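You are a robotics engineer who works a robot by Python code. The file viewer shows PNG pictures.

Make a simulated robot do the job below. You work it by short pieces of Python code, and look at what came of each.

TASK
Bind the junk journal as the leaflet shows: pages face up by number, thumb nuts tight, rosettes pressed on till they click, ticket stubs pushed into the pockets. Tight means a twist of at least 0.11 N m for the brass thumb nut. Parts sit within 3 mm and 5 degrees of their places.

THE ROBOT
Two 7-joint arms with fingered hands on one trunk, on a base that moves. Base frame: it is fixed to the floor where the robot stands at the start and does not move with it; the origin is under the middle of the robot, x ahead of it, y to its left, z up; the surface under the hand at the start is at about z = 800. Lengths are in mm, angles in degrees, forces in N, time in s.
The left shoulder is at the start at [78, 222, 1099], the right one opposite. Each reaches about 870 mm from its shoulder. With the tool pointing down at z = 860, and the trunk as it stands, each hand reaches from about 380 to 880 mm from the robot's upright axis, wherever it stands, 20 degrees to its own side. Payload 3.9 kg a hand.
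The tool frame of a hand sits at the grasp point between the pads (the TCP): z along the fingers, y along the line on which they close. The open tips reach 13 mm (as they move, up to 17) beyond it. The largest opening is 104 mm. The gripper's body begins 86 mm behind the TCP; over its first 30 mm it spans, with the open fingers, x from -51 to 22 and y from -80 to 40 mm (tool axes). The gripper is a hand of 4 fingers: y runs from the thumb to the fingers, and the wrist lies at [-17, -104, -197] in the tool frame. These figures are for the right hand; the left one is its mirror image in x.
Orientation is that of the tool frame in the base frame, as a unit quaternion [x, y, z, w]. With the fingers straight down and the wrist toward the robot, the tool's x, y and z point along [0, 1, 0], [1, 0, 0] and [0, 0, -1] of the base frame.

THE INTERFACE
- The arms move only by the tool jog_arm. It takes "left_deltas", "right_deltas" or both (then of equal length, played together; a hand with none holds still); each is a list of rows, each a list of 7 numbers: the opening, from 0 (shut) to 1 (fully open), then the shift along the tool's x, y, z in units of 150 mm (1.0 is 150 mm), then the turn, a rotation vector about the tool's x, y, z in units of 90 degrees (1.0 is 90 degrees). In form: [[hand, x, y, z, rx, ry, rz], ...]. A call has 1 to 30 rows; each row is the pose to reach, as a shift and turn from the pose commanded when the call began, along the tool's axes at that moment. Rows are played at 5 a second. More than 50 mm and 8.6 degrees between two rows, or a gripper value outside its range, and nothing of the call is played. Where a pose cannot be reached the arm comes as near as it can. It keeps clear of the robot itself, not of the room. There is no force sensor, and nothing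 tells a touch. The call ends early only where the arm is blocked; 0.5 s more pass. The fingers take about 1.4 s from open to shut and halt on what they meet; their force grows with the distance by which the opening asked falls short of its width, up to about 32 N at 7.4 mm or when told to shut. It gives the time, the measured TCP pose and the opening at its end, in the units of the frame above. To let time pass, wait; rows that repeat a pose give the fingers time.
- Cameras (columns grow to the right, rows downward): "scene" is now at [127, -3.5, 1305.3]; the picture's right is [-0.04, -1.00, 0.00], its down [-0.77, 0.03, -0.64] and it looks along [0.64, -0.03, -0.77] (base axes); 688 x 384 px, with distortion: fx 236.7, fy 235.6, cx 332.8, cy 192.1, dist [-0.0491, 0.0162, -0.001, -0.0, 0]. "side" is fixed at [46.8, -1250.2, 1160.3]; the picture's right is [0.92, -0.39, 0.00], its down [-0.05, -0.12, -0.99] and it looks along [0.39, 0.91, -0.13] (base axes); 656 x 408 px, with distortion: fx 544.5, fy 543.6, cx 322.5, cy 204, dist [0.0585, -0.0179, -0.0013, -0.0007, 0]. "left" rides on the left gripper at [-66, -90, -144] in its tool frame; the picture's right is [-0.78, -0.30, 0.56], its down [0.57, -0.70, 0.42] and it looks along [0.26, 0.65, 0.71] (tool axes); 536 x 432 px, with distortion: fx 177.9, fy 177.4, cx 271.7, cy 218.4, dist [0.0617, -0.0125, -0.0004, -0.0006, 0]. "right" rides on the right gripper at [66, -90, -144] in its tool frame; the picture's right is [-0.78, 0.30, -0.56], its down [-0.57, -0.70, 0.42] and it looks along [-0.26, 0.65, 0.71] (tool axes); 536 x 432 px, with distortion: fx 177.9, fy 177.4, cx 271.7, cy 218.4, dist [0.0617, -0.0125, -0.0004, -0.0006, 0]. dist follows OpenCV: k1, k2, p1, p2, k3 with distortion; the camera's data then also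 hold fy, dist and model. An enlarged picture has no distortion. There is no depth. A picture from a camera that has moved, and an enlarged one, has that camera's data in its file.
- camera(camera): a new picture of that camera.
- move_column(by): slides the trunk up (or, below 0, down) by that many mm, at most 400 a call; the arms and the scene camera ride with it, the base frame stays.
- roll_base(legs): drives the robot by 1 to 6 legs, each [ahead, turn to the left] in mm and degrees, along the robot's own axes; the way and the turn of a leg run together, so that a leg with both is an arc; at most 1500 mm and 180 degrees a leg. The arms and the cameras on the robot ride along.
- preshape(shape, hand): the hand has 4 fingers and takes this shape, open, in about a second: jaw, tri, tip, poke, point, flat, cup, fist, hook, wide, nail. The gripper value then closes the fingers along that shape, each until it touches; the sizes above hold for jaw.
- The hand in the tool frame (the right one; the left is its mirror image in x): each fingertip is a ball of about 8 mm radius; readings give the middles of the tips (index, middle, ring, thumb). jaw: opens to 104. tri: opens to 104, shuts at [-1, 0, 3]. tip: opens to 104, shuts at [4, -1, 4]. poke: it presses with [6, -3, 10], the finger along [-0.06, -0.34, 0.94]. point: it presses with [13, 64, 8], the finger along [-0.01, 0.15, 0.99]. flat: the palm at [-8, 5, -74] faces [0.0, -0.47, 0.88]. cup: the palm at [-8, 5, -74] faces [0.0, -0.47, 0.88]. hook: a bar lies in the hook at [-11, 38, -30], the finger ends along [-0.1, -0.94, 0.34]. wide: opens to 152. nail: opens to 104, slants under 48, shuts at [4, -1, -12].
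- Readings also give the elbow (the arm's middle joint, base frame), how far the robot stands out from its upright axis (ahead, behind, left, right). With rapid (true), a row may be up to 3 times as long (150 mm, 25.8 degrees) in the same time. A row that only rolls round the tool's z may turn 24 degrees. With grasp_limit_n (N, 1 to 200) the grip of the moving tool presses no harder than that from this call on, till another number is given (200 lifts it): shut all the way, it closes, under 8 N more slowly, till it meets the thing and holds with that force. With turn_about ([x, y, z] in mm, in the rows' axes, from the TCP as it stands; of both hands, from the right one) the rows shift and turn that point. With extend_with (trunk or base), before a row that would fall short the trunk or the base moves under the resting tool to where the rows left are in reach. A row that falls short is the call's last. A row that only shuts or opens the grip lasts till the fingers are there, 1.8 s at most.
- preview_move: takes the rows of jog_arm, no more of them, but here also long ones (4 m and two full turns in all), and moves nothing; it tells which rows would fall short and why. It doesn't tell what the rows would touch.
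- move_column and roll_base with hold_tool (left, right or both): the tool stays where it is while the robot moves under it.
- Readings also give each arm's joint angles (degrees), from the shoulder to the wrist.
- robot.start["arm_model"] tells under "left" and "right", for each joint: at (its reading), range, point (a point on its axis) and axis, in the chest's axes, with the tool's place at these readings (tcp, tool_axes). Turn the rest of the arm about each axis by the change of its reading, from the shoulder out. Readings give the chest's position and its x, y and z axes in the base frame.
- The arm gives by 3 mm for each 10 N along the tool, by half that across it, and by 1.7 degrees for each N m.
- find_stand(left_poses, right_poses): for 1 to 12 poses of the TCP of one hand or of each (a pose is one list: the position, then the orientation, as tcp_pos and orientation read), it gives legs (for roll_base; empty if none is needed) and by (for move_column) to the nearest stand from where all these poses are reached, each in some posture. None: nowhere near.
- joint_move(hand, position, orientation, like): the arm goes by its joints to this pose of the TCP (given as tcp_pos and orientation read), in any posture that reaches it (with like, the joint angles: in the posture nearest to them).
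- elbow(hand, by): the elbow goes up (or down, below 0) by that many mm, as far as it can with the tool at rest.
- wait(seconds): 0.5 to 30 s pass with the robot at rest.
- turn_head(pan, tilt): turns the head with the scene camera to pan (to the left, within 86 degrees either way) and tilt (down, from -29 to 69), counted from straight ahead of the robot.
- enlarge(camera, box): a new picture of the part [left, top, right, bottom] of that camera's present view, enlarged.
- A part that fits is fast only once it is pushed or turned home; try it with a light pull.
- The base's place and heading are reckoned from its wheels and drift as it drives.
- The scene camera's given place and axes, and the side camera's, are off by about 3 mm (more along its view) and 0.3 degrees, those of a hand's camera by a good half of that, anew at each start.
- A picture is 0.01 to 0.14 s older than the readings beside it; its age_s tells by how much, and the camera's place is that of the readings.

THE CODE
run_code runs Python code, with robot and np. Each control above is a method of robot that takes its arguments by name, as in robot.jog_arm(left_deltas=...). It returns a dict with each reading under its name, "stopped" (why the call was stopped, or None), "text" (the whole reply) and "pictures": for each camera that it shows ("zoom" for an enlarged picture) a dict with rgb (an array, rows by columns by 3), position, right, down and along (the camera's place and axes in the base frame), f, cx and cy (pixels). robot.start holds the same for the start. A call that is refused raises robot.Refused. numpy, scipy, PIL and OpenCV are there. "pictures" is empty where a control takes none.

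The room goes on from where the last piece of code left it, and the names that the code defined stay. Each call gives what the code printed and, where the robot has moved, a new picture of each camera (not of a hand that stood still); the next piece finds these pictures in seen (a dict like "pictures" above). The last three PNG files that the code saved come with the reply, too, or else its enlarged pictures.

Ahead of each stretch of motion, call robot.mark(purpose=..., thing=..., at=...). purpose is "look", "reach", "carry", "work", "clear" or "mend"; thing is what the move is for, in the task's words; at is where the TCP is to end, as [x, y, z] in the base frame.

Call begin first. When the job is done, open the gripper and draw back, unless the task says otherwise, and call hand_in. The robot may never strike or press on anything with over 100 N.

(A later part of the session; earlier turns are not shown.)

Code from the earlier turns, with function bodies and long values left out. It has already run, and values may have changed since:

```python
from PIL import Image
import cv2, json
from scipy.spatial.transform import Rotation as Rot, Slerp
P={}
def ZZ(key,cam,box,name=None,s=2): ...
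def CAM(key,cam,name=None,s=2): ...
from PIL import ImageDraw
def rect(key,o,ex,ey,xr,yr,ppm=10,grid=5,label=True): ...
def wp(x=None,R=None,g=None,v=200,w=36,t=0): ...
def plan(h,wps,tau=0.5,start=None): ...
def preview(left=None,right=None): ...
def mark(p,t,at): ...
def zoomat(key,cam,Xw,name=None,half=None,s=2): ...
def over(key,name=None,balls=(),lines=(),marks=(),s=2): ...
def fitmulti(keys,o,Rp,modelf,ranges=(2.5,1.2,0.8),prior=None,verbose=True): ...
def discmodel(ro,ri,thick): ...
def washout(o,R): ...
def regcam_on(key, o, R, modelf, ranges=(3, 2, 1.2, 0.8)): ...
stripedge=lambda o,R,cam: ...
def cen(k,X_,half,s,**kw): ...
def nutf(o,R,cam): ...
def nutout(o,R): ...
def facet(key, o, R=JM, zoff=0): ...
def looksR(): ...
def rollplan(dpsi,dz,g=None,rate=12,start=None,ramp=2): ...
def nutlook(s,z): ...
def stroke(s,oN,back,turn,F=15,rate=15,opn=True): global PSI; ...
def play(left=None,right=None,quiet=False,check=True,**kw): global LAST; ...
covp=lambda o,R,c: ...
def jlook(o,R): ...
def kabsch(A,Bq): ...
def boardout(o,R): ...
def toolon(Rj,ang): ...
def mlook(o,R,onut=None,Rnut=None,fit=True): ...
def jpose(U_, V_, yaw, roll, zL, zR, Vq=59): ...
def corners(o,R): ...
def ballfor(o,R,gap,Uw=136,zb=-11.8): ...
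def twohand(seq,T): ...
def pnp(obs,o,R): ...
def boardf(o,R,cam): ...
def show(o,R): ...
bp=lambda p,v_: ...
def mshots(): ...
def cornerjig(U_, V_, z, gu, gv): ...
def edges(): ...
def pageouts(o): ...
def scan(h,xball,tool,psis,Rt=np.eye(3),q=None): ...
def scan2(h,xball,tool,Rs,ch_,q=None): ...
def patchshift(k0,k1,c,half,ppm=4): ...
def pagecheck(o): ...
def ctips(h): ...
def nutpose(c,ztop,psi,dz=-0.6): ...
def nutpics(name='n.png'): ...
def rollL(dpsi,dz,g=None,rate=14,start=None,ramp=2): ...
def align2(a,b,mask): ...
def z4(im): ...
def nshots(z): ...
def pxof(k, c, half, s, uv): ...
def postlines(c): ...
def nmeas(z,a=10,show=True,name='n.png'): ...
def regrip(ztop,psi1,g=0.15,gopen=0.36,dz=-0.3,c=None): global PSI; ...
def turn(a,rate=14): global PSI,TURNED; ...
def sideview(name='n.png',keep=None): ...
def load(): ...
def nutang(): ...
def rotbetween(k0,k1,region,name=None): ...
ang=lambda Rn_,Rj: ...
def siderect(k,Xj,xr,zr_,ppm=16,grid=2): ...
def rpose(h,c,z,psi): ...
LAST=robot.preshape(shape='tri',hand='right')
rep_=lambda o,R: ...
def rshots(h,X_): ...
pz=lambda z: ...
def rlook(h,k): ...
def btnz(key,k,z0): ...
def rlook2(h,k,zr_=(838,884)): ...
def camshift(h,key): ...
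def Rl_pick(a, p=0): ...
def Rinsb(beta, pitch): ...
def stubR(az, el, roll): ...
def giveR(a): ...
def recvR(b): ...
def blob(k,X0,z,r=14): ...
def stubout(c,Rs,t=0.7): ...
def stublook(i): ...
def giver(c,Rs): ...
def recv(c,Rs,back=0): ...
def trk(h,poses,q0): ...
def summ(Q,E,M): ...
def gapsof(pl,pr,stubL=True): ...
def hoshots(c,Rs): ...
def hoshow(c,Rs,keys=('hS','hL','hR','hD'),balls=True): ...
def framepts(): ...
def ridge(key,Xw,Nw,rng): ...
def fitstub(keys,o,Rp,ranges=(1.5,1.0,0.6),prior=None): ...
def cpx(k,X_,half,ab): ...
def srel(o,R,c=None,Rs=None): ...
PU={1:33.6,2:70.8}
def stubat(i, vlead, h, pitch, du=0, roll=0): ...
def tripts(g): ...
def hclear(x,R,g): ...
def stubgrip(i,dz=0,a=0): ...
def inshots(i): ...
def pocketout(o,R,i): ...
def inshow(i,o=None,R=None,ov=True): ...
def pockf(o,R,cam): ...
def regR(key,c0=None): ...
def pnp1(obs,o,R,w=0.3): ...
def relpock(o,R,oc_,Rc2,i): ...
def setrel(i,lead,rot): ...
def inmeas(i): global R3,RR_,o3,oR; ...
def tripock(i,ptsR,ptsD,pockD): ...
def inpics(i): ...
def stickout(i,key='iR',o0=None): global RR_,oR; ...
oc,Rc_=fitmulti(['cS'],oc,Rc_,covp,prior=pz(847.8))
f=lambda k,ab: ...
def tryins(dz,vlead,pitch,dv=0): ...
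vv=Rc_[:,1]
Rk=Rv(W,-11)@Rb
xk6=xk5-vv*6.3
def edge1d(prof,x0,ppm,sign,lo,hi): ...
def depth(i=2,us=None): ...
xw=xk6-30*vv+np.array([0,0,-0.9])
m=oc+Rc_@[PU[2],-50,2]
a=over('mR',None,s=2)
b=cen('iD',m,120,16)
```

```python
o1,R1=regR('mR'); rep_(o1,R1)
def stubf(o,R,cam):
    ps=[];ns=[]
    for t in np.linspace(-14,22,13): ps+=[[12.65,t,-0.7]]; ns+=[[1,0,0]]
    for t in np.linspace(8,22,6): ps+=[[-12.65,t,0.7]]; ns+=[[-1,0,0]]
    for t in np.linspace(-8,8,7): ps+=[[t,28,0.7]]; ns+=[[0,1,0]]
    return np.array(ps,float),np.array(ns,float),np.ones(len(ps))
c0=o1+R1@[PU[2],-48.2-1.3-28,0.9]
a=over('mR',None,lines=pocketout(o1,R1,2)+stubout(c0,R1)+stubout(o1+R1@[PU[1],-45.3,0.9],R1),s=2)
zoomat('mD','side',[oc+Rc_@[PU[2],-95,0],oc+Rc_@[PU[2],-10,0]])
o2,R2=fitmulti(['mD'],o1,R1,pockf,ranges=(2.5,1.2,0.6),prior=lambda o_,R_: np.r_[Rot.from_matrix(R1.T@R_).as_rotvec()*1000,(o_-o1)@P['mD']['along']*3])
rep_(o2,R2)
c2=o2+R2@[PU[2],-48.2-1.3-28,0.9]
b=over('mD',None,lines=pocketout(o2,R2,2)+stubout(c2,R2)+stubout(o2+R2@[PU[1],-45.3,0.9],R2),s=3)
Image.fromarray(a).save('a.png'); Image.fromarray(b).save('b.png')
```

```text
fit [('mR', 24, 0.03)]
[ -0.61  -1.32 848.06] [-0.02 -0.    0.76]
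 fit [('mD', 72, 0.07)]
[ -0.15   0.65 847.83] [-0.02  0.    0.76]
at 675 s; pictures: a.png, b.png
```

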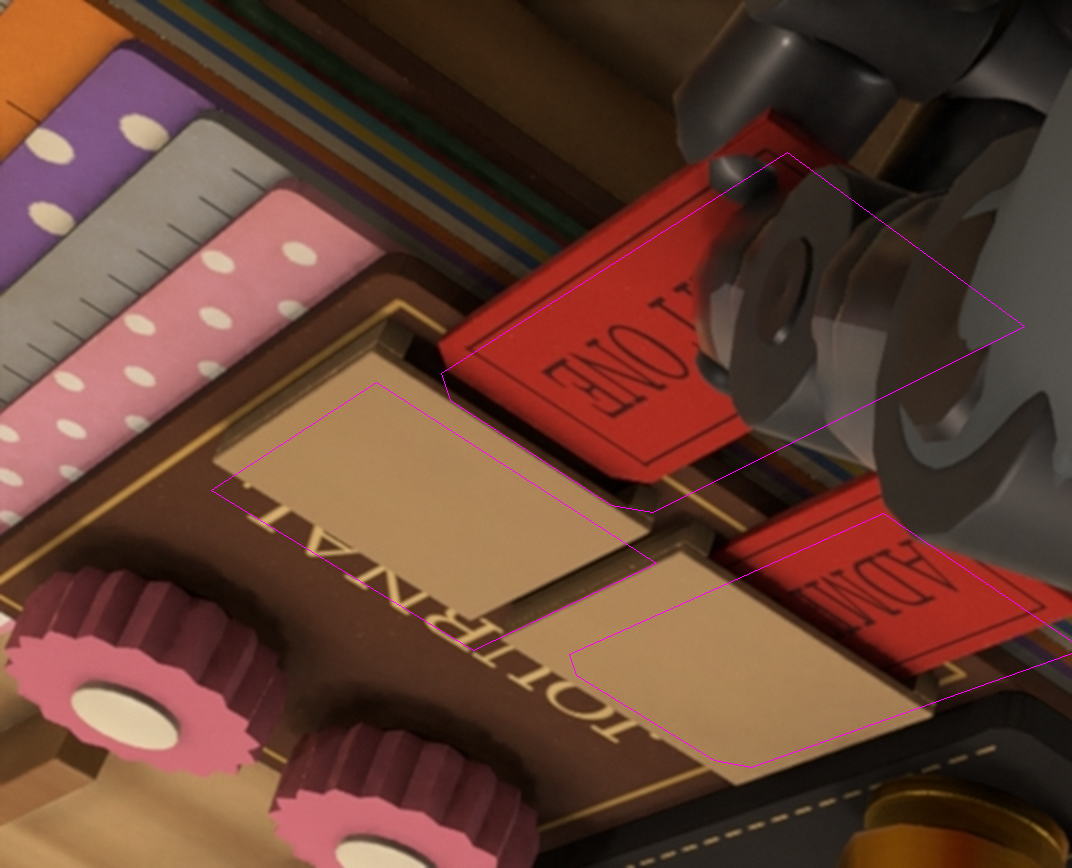

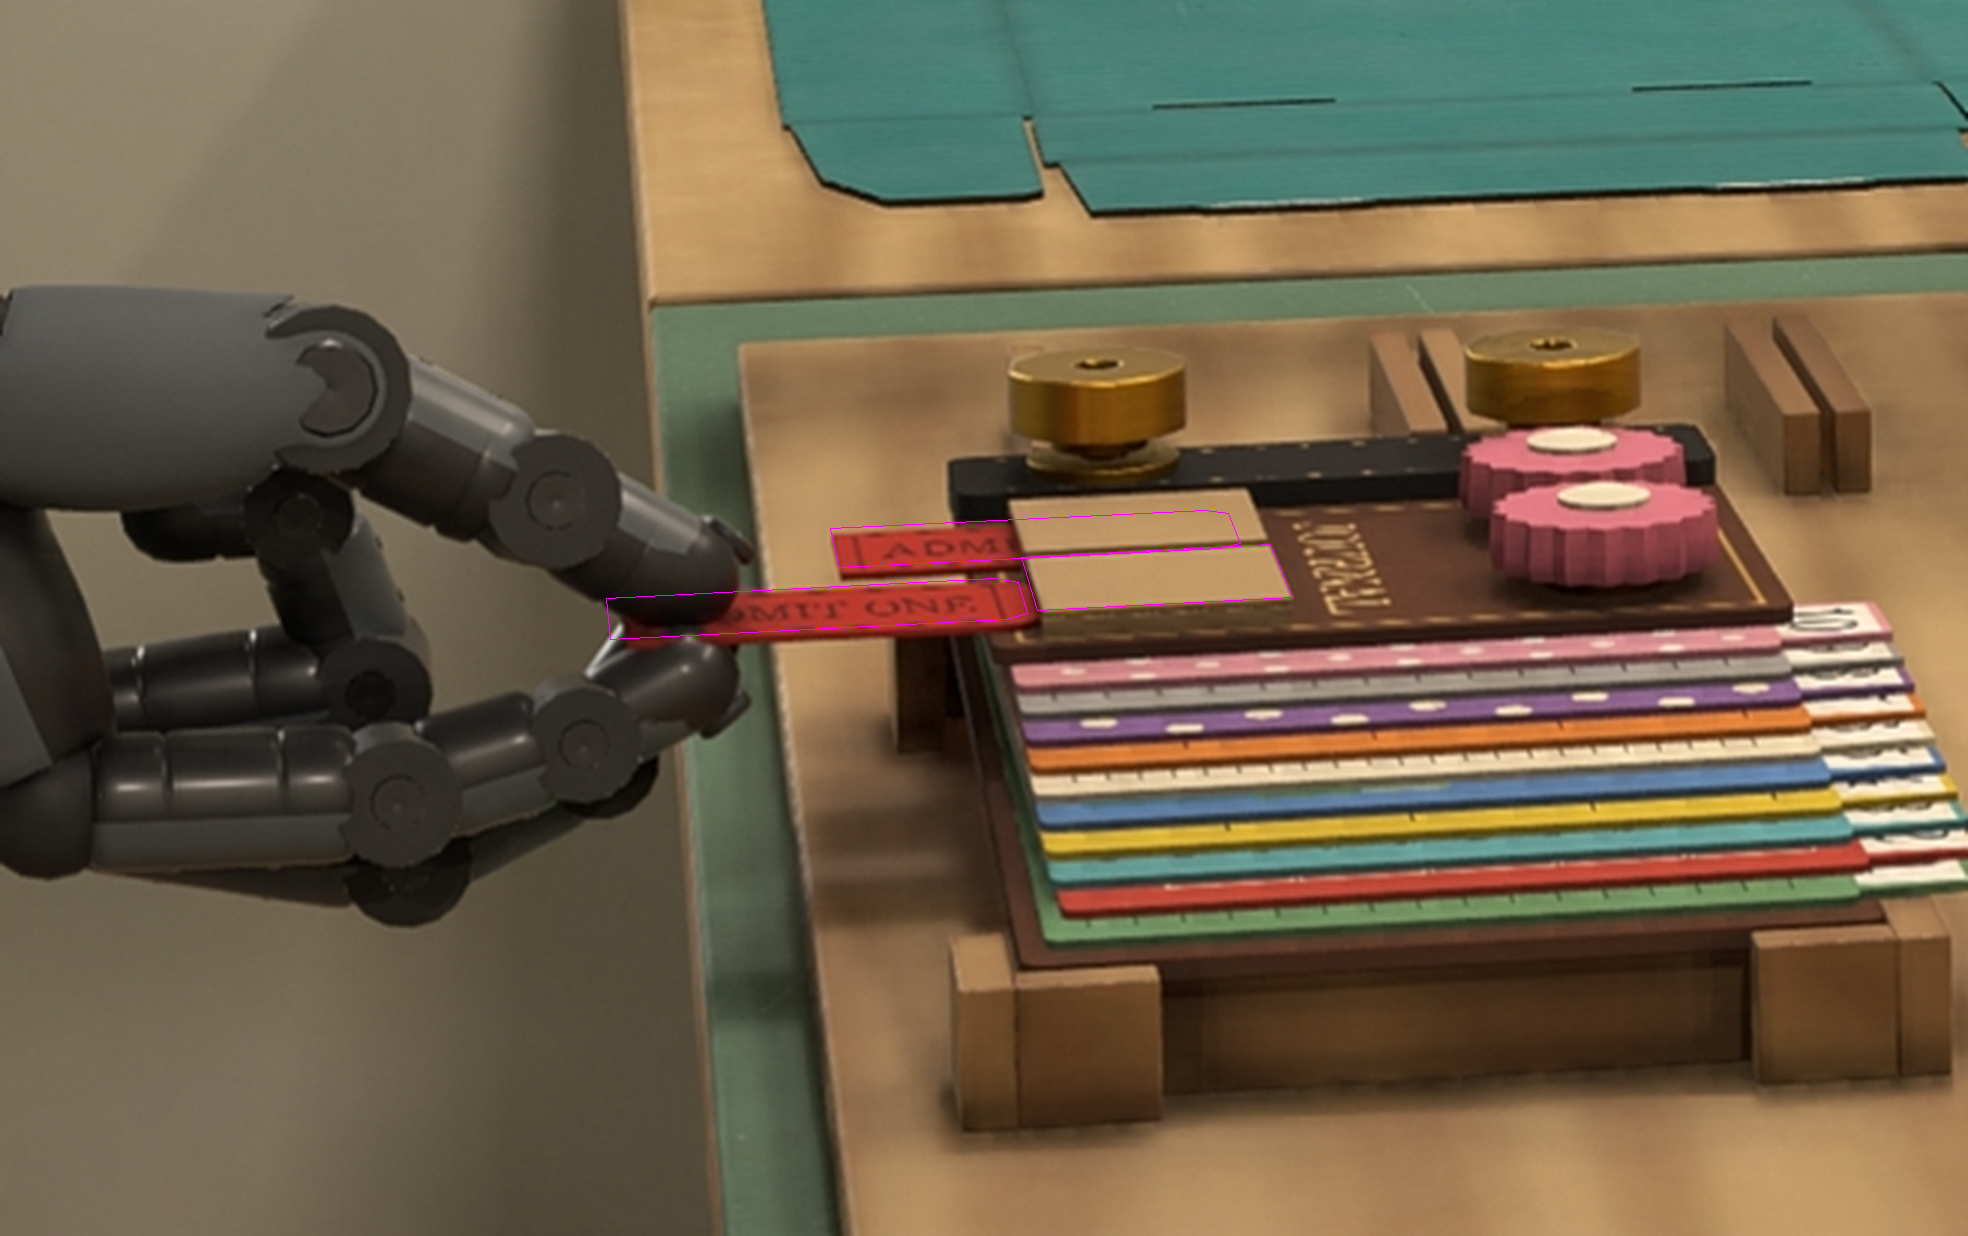

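```python
uu=np.cross(vv,[0,0,1.0])
xh=xw+35.8*vv-0.4*uu+np.array([0,0,0.2])
mark('work','ticket stub',xh)
play(right=plan('right',[wp(xh,Rk,0.0,v=25)]))
inpics(2); depth(2)
```

```text
right J [ 73.98 -66.69 848.2 ] err [ 0.61 -3.72  0.07] rot [ 0.45 -0.27 -0.04] gap 0.0 q [ 100.   13.  -96.  111. -126.   94.  131.]
t 677.4 chest [-60.4, 0.6, 1102.7] stopped None
[[6.9, 6.4, 3.0], [-11.6, 6.3, 2.8], [-30.2, -5.1, -63.9], [-0.6, -7.2, 1.8]]
mouth -47.41 back -13.47 end -72.85  out 25.34
at 677 s; pictures: scene, right, side, a.png
```

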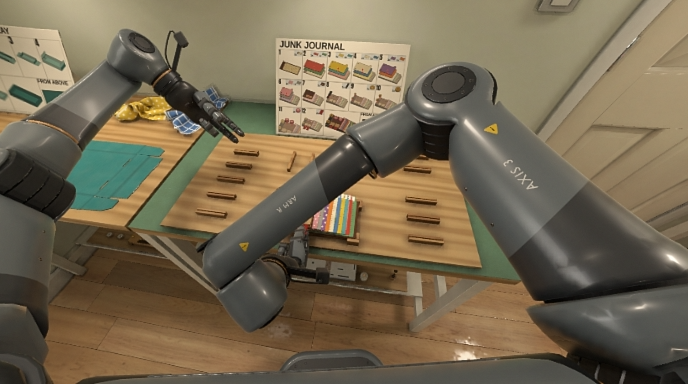

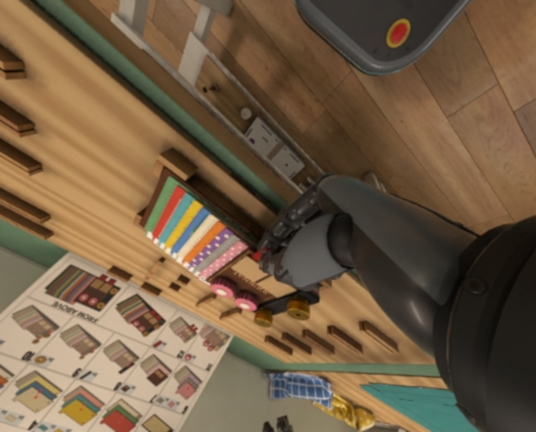

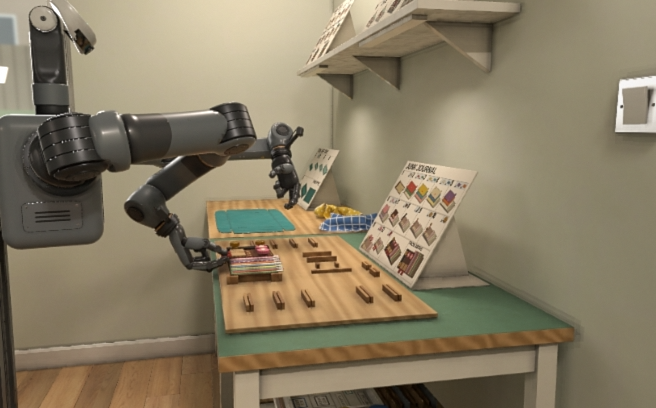

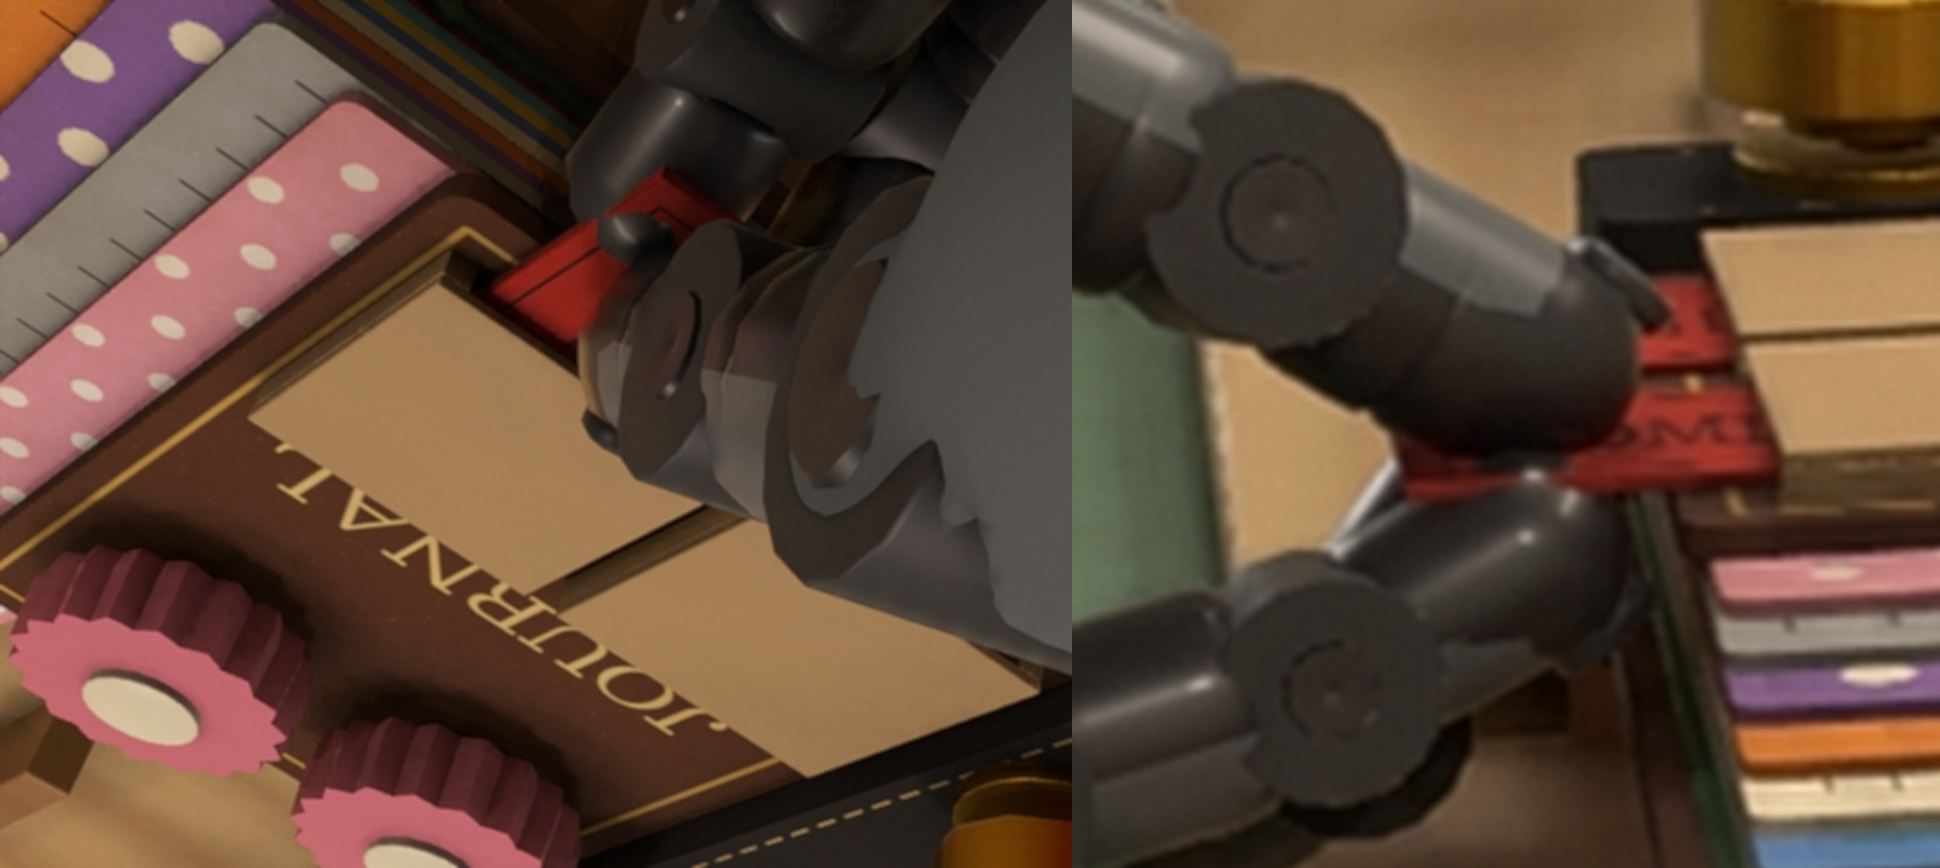

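```python
print([k for k in P.keys()])
r=CAM('rf','right'); 
ZZ('lfR','right',[30,255,130,335],'a.png',2)
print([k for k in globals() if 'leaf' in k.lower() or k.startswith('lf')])
```

```text
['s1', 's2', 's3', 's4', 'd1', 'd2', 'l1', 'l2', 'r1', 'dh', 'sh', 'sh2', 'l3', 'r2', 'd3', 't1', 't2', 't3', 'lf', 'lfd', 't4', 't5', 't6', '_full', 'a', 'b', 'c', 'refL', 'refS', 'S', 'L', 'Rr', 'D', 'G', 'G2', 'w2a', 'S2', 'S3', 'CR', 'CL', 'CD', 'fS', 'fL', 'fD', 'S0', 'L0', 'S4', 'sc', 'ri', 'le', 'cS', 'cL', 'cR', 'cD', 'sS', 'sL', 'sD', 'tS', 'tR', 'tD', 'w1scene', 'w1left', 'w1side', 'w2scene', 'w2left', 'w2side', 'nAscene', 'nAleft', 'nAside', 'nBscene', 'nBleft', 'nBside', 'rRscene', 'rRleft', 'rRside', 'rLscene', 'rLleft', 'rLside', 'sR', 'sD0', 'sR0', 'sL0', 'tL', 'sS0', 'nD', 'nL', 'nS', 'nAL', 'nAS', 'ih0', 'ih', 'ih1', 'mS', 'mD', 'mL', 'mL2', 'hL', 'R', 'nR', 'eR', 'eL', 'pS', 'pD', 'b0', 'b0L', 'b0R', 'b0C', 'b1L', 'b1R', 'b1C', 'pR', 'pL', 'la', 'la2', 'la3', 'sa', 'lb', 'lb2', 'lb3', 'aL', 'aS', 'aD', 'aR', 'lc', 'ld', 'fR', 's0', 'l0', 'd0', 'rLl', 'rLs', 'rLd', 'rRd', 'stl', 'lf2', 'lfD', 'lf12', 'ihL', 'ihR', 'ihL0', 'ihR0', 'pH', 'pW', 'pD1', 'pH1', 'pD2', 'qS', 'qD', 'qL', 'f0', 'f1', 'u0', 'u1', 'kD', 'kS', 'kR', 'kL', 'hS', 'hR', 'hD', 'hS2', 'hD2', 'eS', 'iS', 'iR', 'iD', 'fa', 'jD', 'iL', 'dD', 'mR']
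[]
at 677 s; pictures: a.png
```

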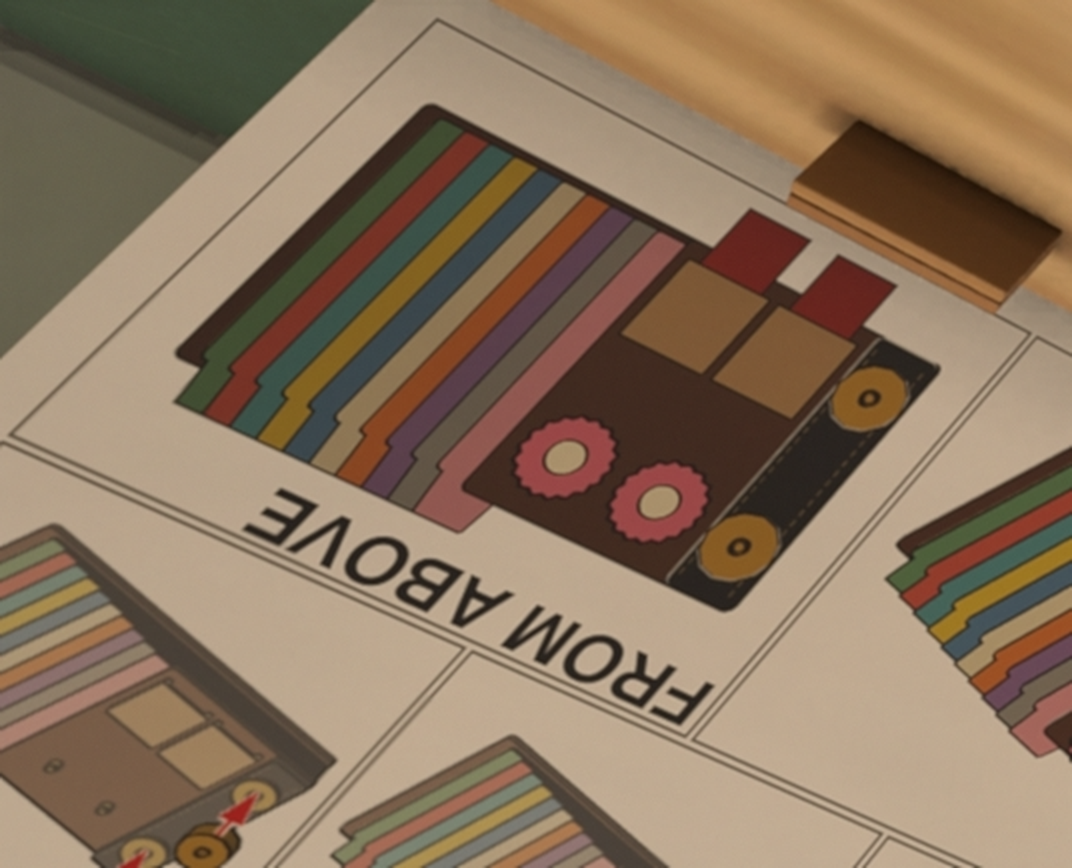

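```python
ZZ('lfR','right',[42,254,131,326],None,2)
im=P['lfR']['rgb']; p=P['lfR']
# frame corners from the previous picture (box 30,255,130,335, 2x): convert through the rays
old=ZZ('lfR0','right',[30,255,130,335],None,2); p0=P['lfR0']
def ray(p,u,v): 
    d=p['along']+(u-p['cx'])/p['f']*p['right']+(v-p['cy'])/p['f']*p['down']; return d
cs=np.array([[1031,334],[437,19],[11,436],[692,735]])/2.0   # bl, br, tr, tl of the panel
g=cv2.cvtColor(p0['rgb'],cv2.COLOR_RGB2GRAY).astype(np.float32)
from scipy.ndimage import map_coordinates as mc
def fitline(a,b):
    t=(b-a)/np.linalg.norm(b-a); n=np.array([-t[1],t[0]]); pts=[]
    for s in np.linspace(0.08,0.92,40):
        c=a+(b-a)*s; ks=np.linspace(-2,2,41); pr=mc(g,[(c[1]+ks*n[1]),(c[0]+ks*n[0])],order=3); pts.append(c+ks[np.argmin(pr)]*n)
    pts=np.array(pts,np.float32); vx,vy,x0,y0=cv2.fitLine(pts,cv2.DIST_HUBER,0.2,0.01,0.01).ravel(); return np.cross([x0,y0,1],[x0+vx,y0+vy,1])
Ls=[fitline(cs[i],cs[(i+1)%4]) for i in range(4)]
cs2=np.array([(lambda q:q[:2]/q[2])(np.cross(Ls[i-1],Ls[i])) for i in range(4)]); print(cs2-cs)
Wp,Hp=1300,1150
Hm=cv2.getPerspectiveTransform(cs2.astype(np.float32),np.float32([[0,Hp],[Wp,Hp],[Wp,0],[0,0]]))
w=cv2.warpPerspective(p0['rgb'],Hm,(Wp,Hp),flags=cv2.INTER_CUBIC); Image.fromarray(w).save('a.png')
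```

```text
[[-0.83 -0.94]
 [-0.34 -0.22]
 [-0.99 -1.07]
 [-3.37  0.57]]
at 677 s; pictures: a.png
```

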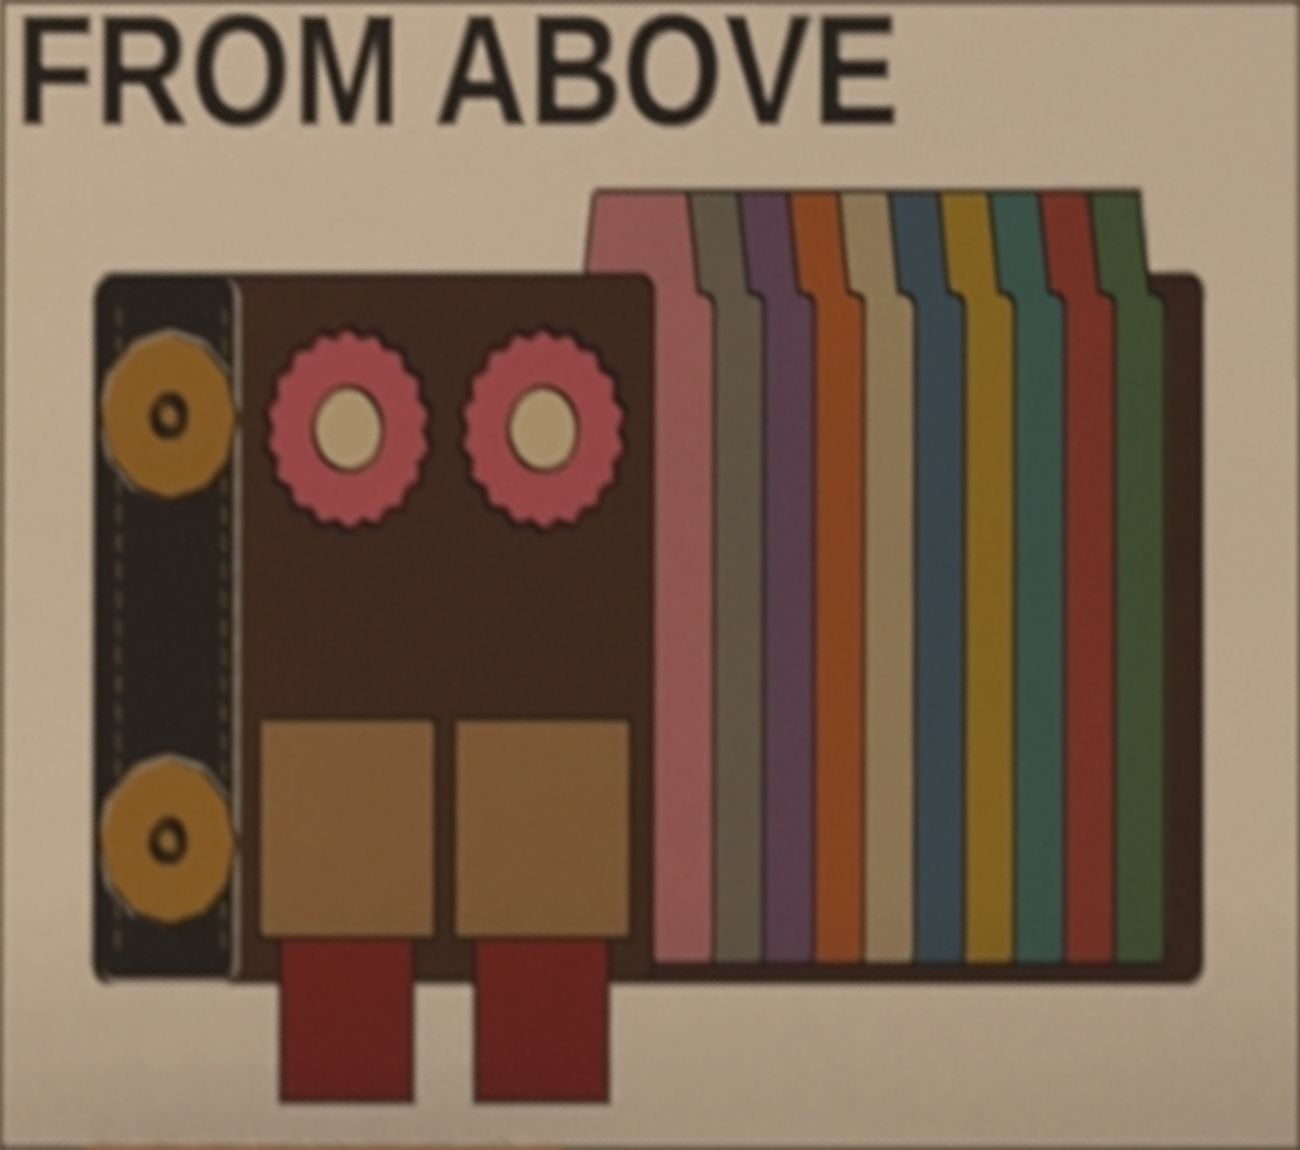

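```python
p=P['mR']
# register the pockets in this picture, from a start that takes out the seen offset
X=o1+R1@[52,-40,3.6]; d=(X-p['position'])@p['along']
o1b=o1-p['down']*15.5*d/p['f']
for it in range(2):
    o1b,R1b=fitmulti(['mR'],o1b,R1 if it==0 else R1b,pockf,ranges=(1.5,0.8,0.5),prior=lambda o_,R_: np.r_[Rot.from_matrix(R1.T@R_).as_rotvec()[:2]*30,(o_-o1b)@p['along']*0.02])
rep_(o1b,R1b)
a=over('mR',None,lines=pocketout(o1b,R1b,2)+pocketout(o1b,R1b,1)+stubout(o1b+R1b@[PU[1],-45.6,0.9],R1b),s=3)
Image.fromarray(a[500:,700:]).resize((1816,1604),Image.LANCZOS).save('a.png')
zoomat('qL','left',[oc+Rc_@[10,-80,2],oc+Rc_@[90,-80,2],oc+Rc_@[10,-10,2],oc+Rc_@[90,-10,2]],'b.png')
```

```text
fit [('mR', 69, 0.02)]
 fit [('mR', 69, 0.02)]
[  0.8   -1.37 845.47] [-0.13  0.09  0.95]
at 677 s; pictures: a.png, b.png
```

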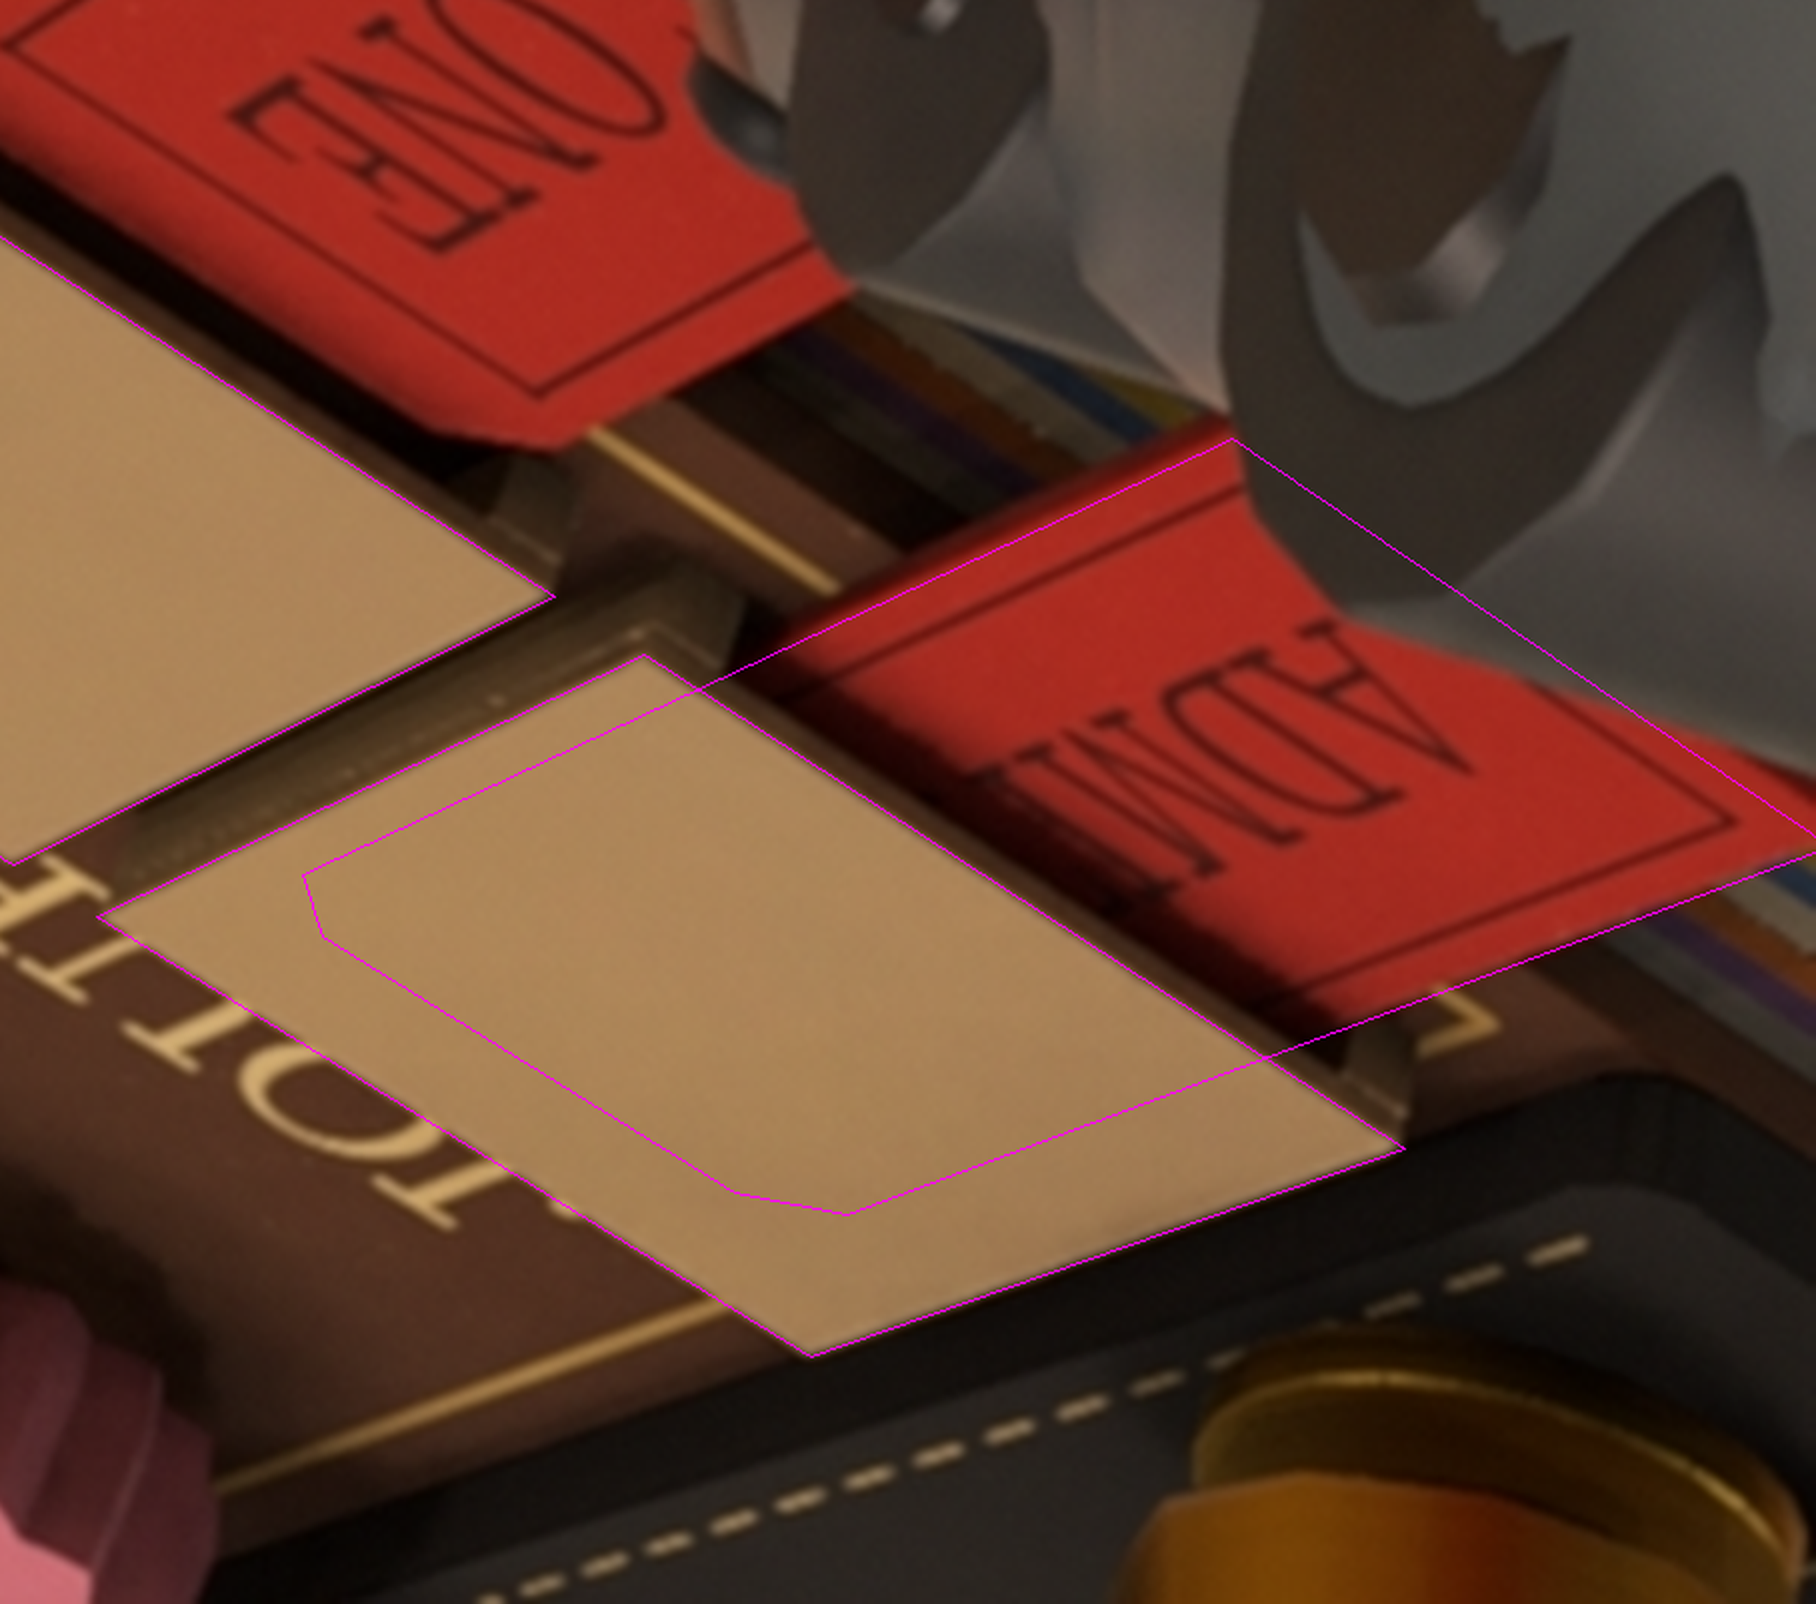

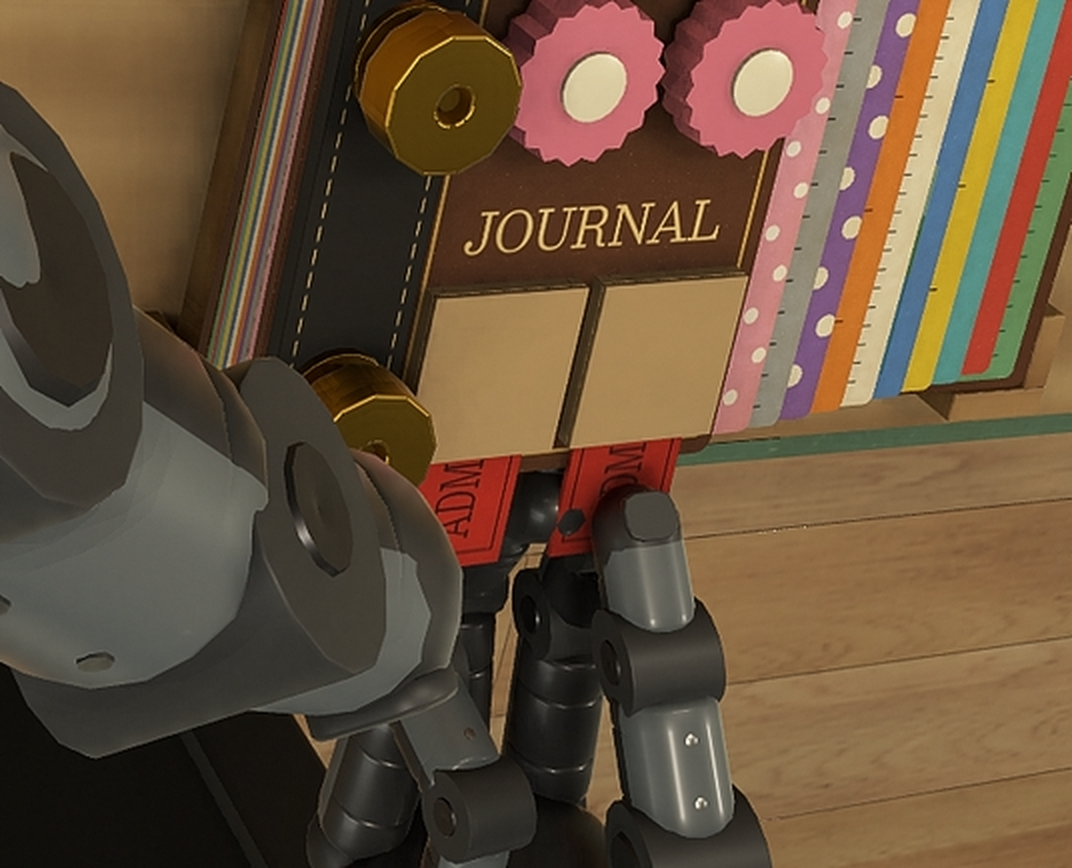

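```python
xp=xh-6.0*vv
mark('work','ticket stub',xp)
play(right=plan('right',[wp(xp,Rk,0.0,v=10)]),grasp_limit_n=5)
inpics(2); depth(2)
```

```text
right J [ 75.49 -68.74 847.9 ] err [ 2.12  0.23 -0.23] rot [ 0.34 -0.29 -0.16] gap 0.9 q [ 100.   12.  -96.  111. -126.   94.  132.]
t 678.9 chest [-59.5, 0.7, 1102.6] stopped None
[[6.9, 6.4, 3.0], [-11.6, 6.3, 2.8], [-29.7, -5.0, -63.3], [0.5, -6.1, 1.9]]
mouth -47.71 back -13.75 end -76.07  out 28.27
at 679 s; pictures: scene, side, a.png
```

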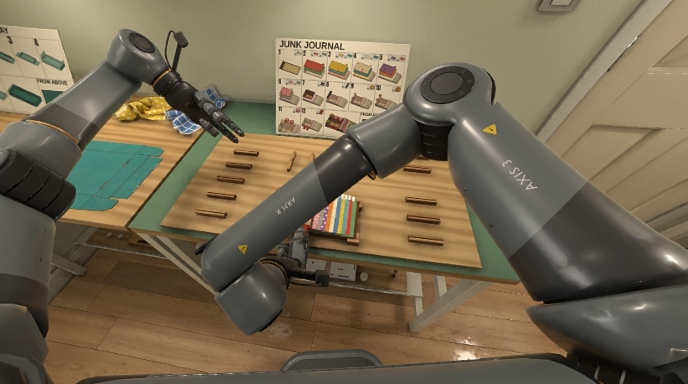

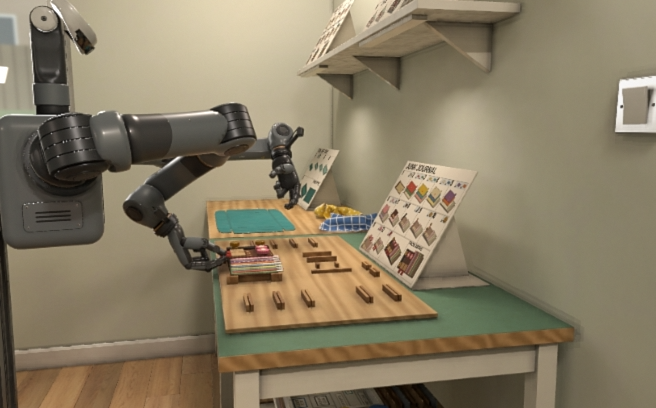

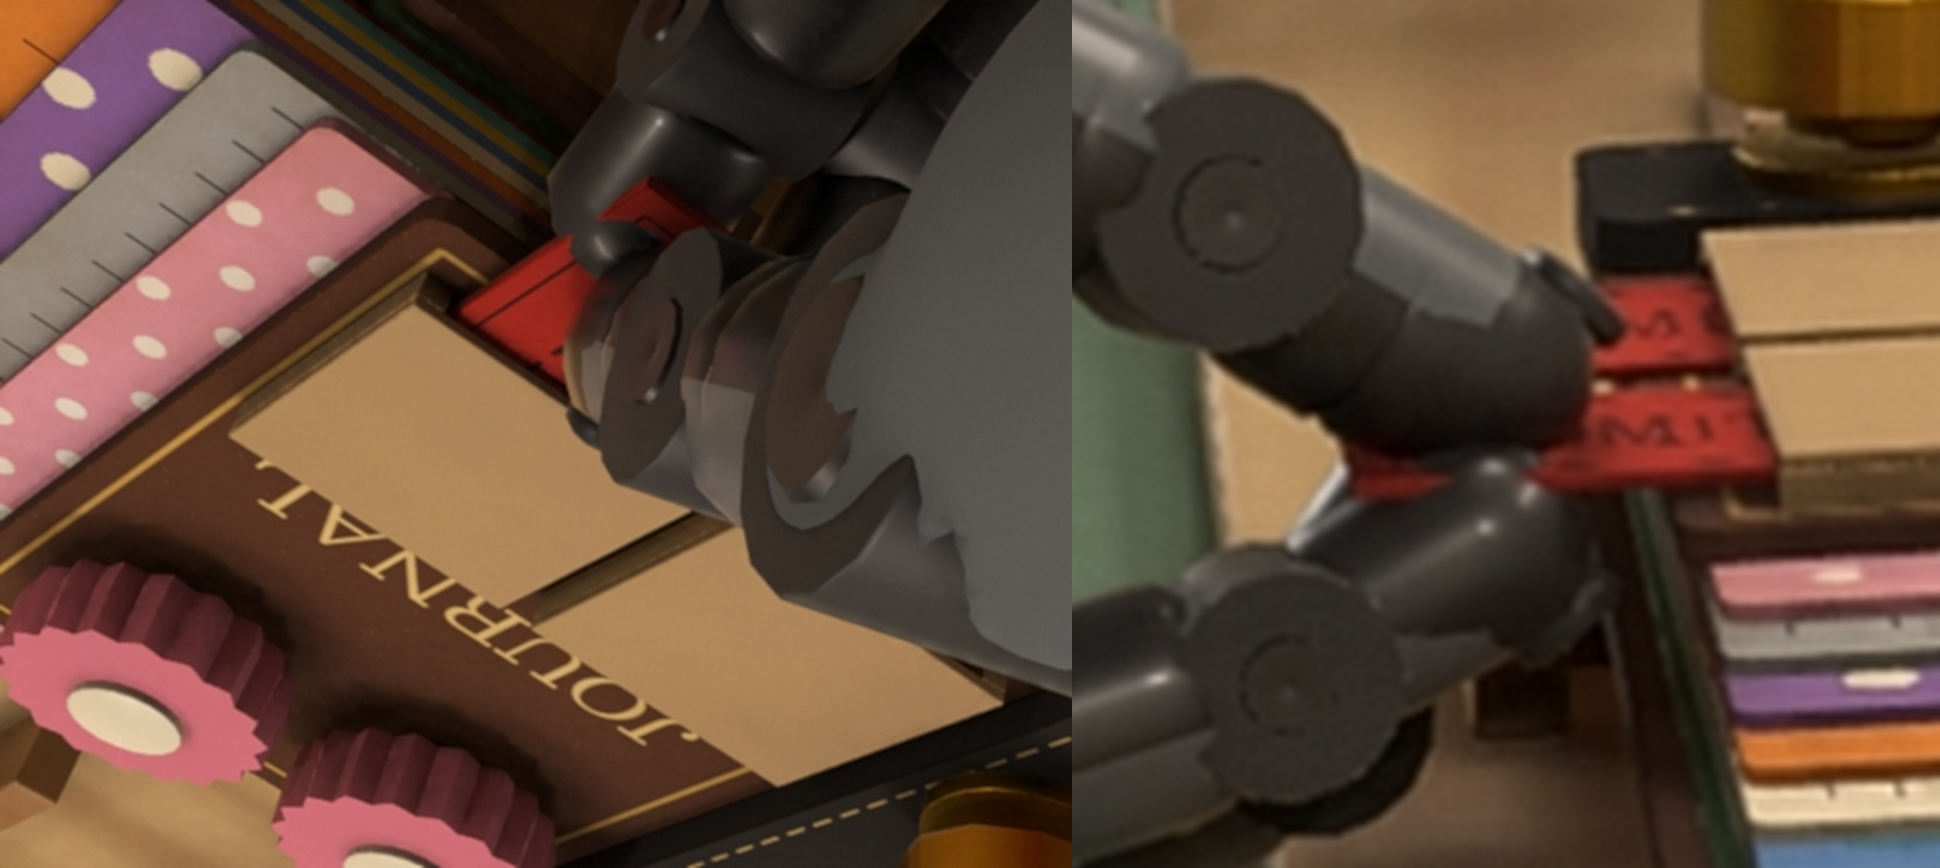

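```python
zoomat('nD2','side',[oc+Rc_@[PU[2],-95,0],oc+Rc_@[PU[2],-10,0]])
ims=[];ks=[]
for k in ['qD','f0','f1','u0','u1','kD','hD','hD2','jD','mD','nD2']:
    p=P[k]
    if np.linalg.norm(p['position']-P['mD']['position'])>20: print(k,'other cam',p['position']); continue
    a=rect(k,oc+Rc_@[0,0,1.6],Rc_[:,1],-Rc_[:,0],(-85,-5),(-95,-5),ppm=6,grid=0)
    a=Image.fromarray(a); ImageDraw.Draw(a).text((5,5),k,fill=(255,255,0)); ims.append(np.array(a)); ks.append(k)
while len(ims)%4: ims.append(ims[0]*0)
Image.fromarray(np.vstack([np.hstack(ims[i:i+4]) for i in range(0,len(ims),4)])).save('a.png'); print(ks)
```

```text
f0 other cam [ 330.03   44.6  1021.73]
f1 other cam [ 331.32   45.21 1018.03]
['qD', 'u0', 'u1', 'kD', 'hD', 'hD2', 'jD', 'mD', 'nD2']
at 679 s; pictures: a.png
```

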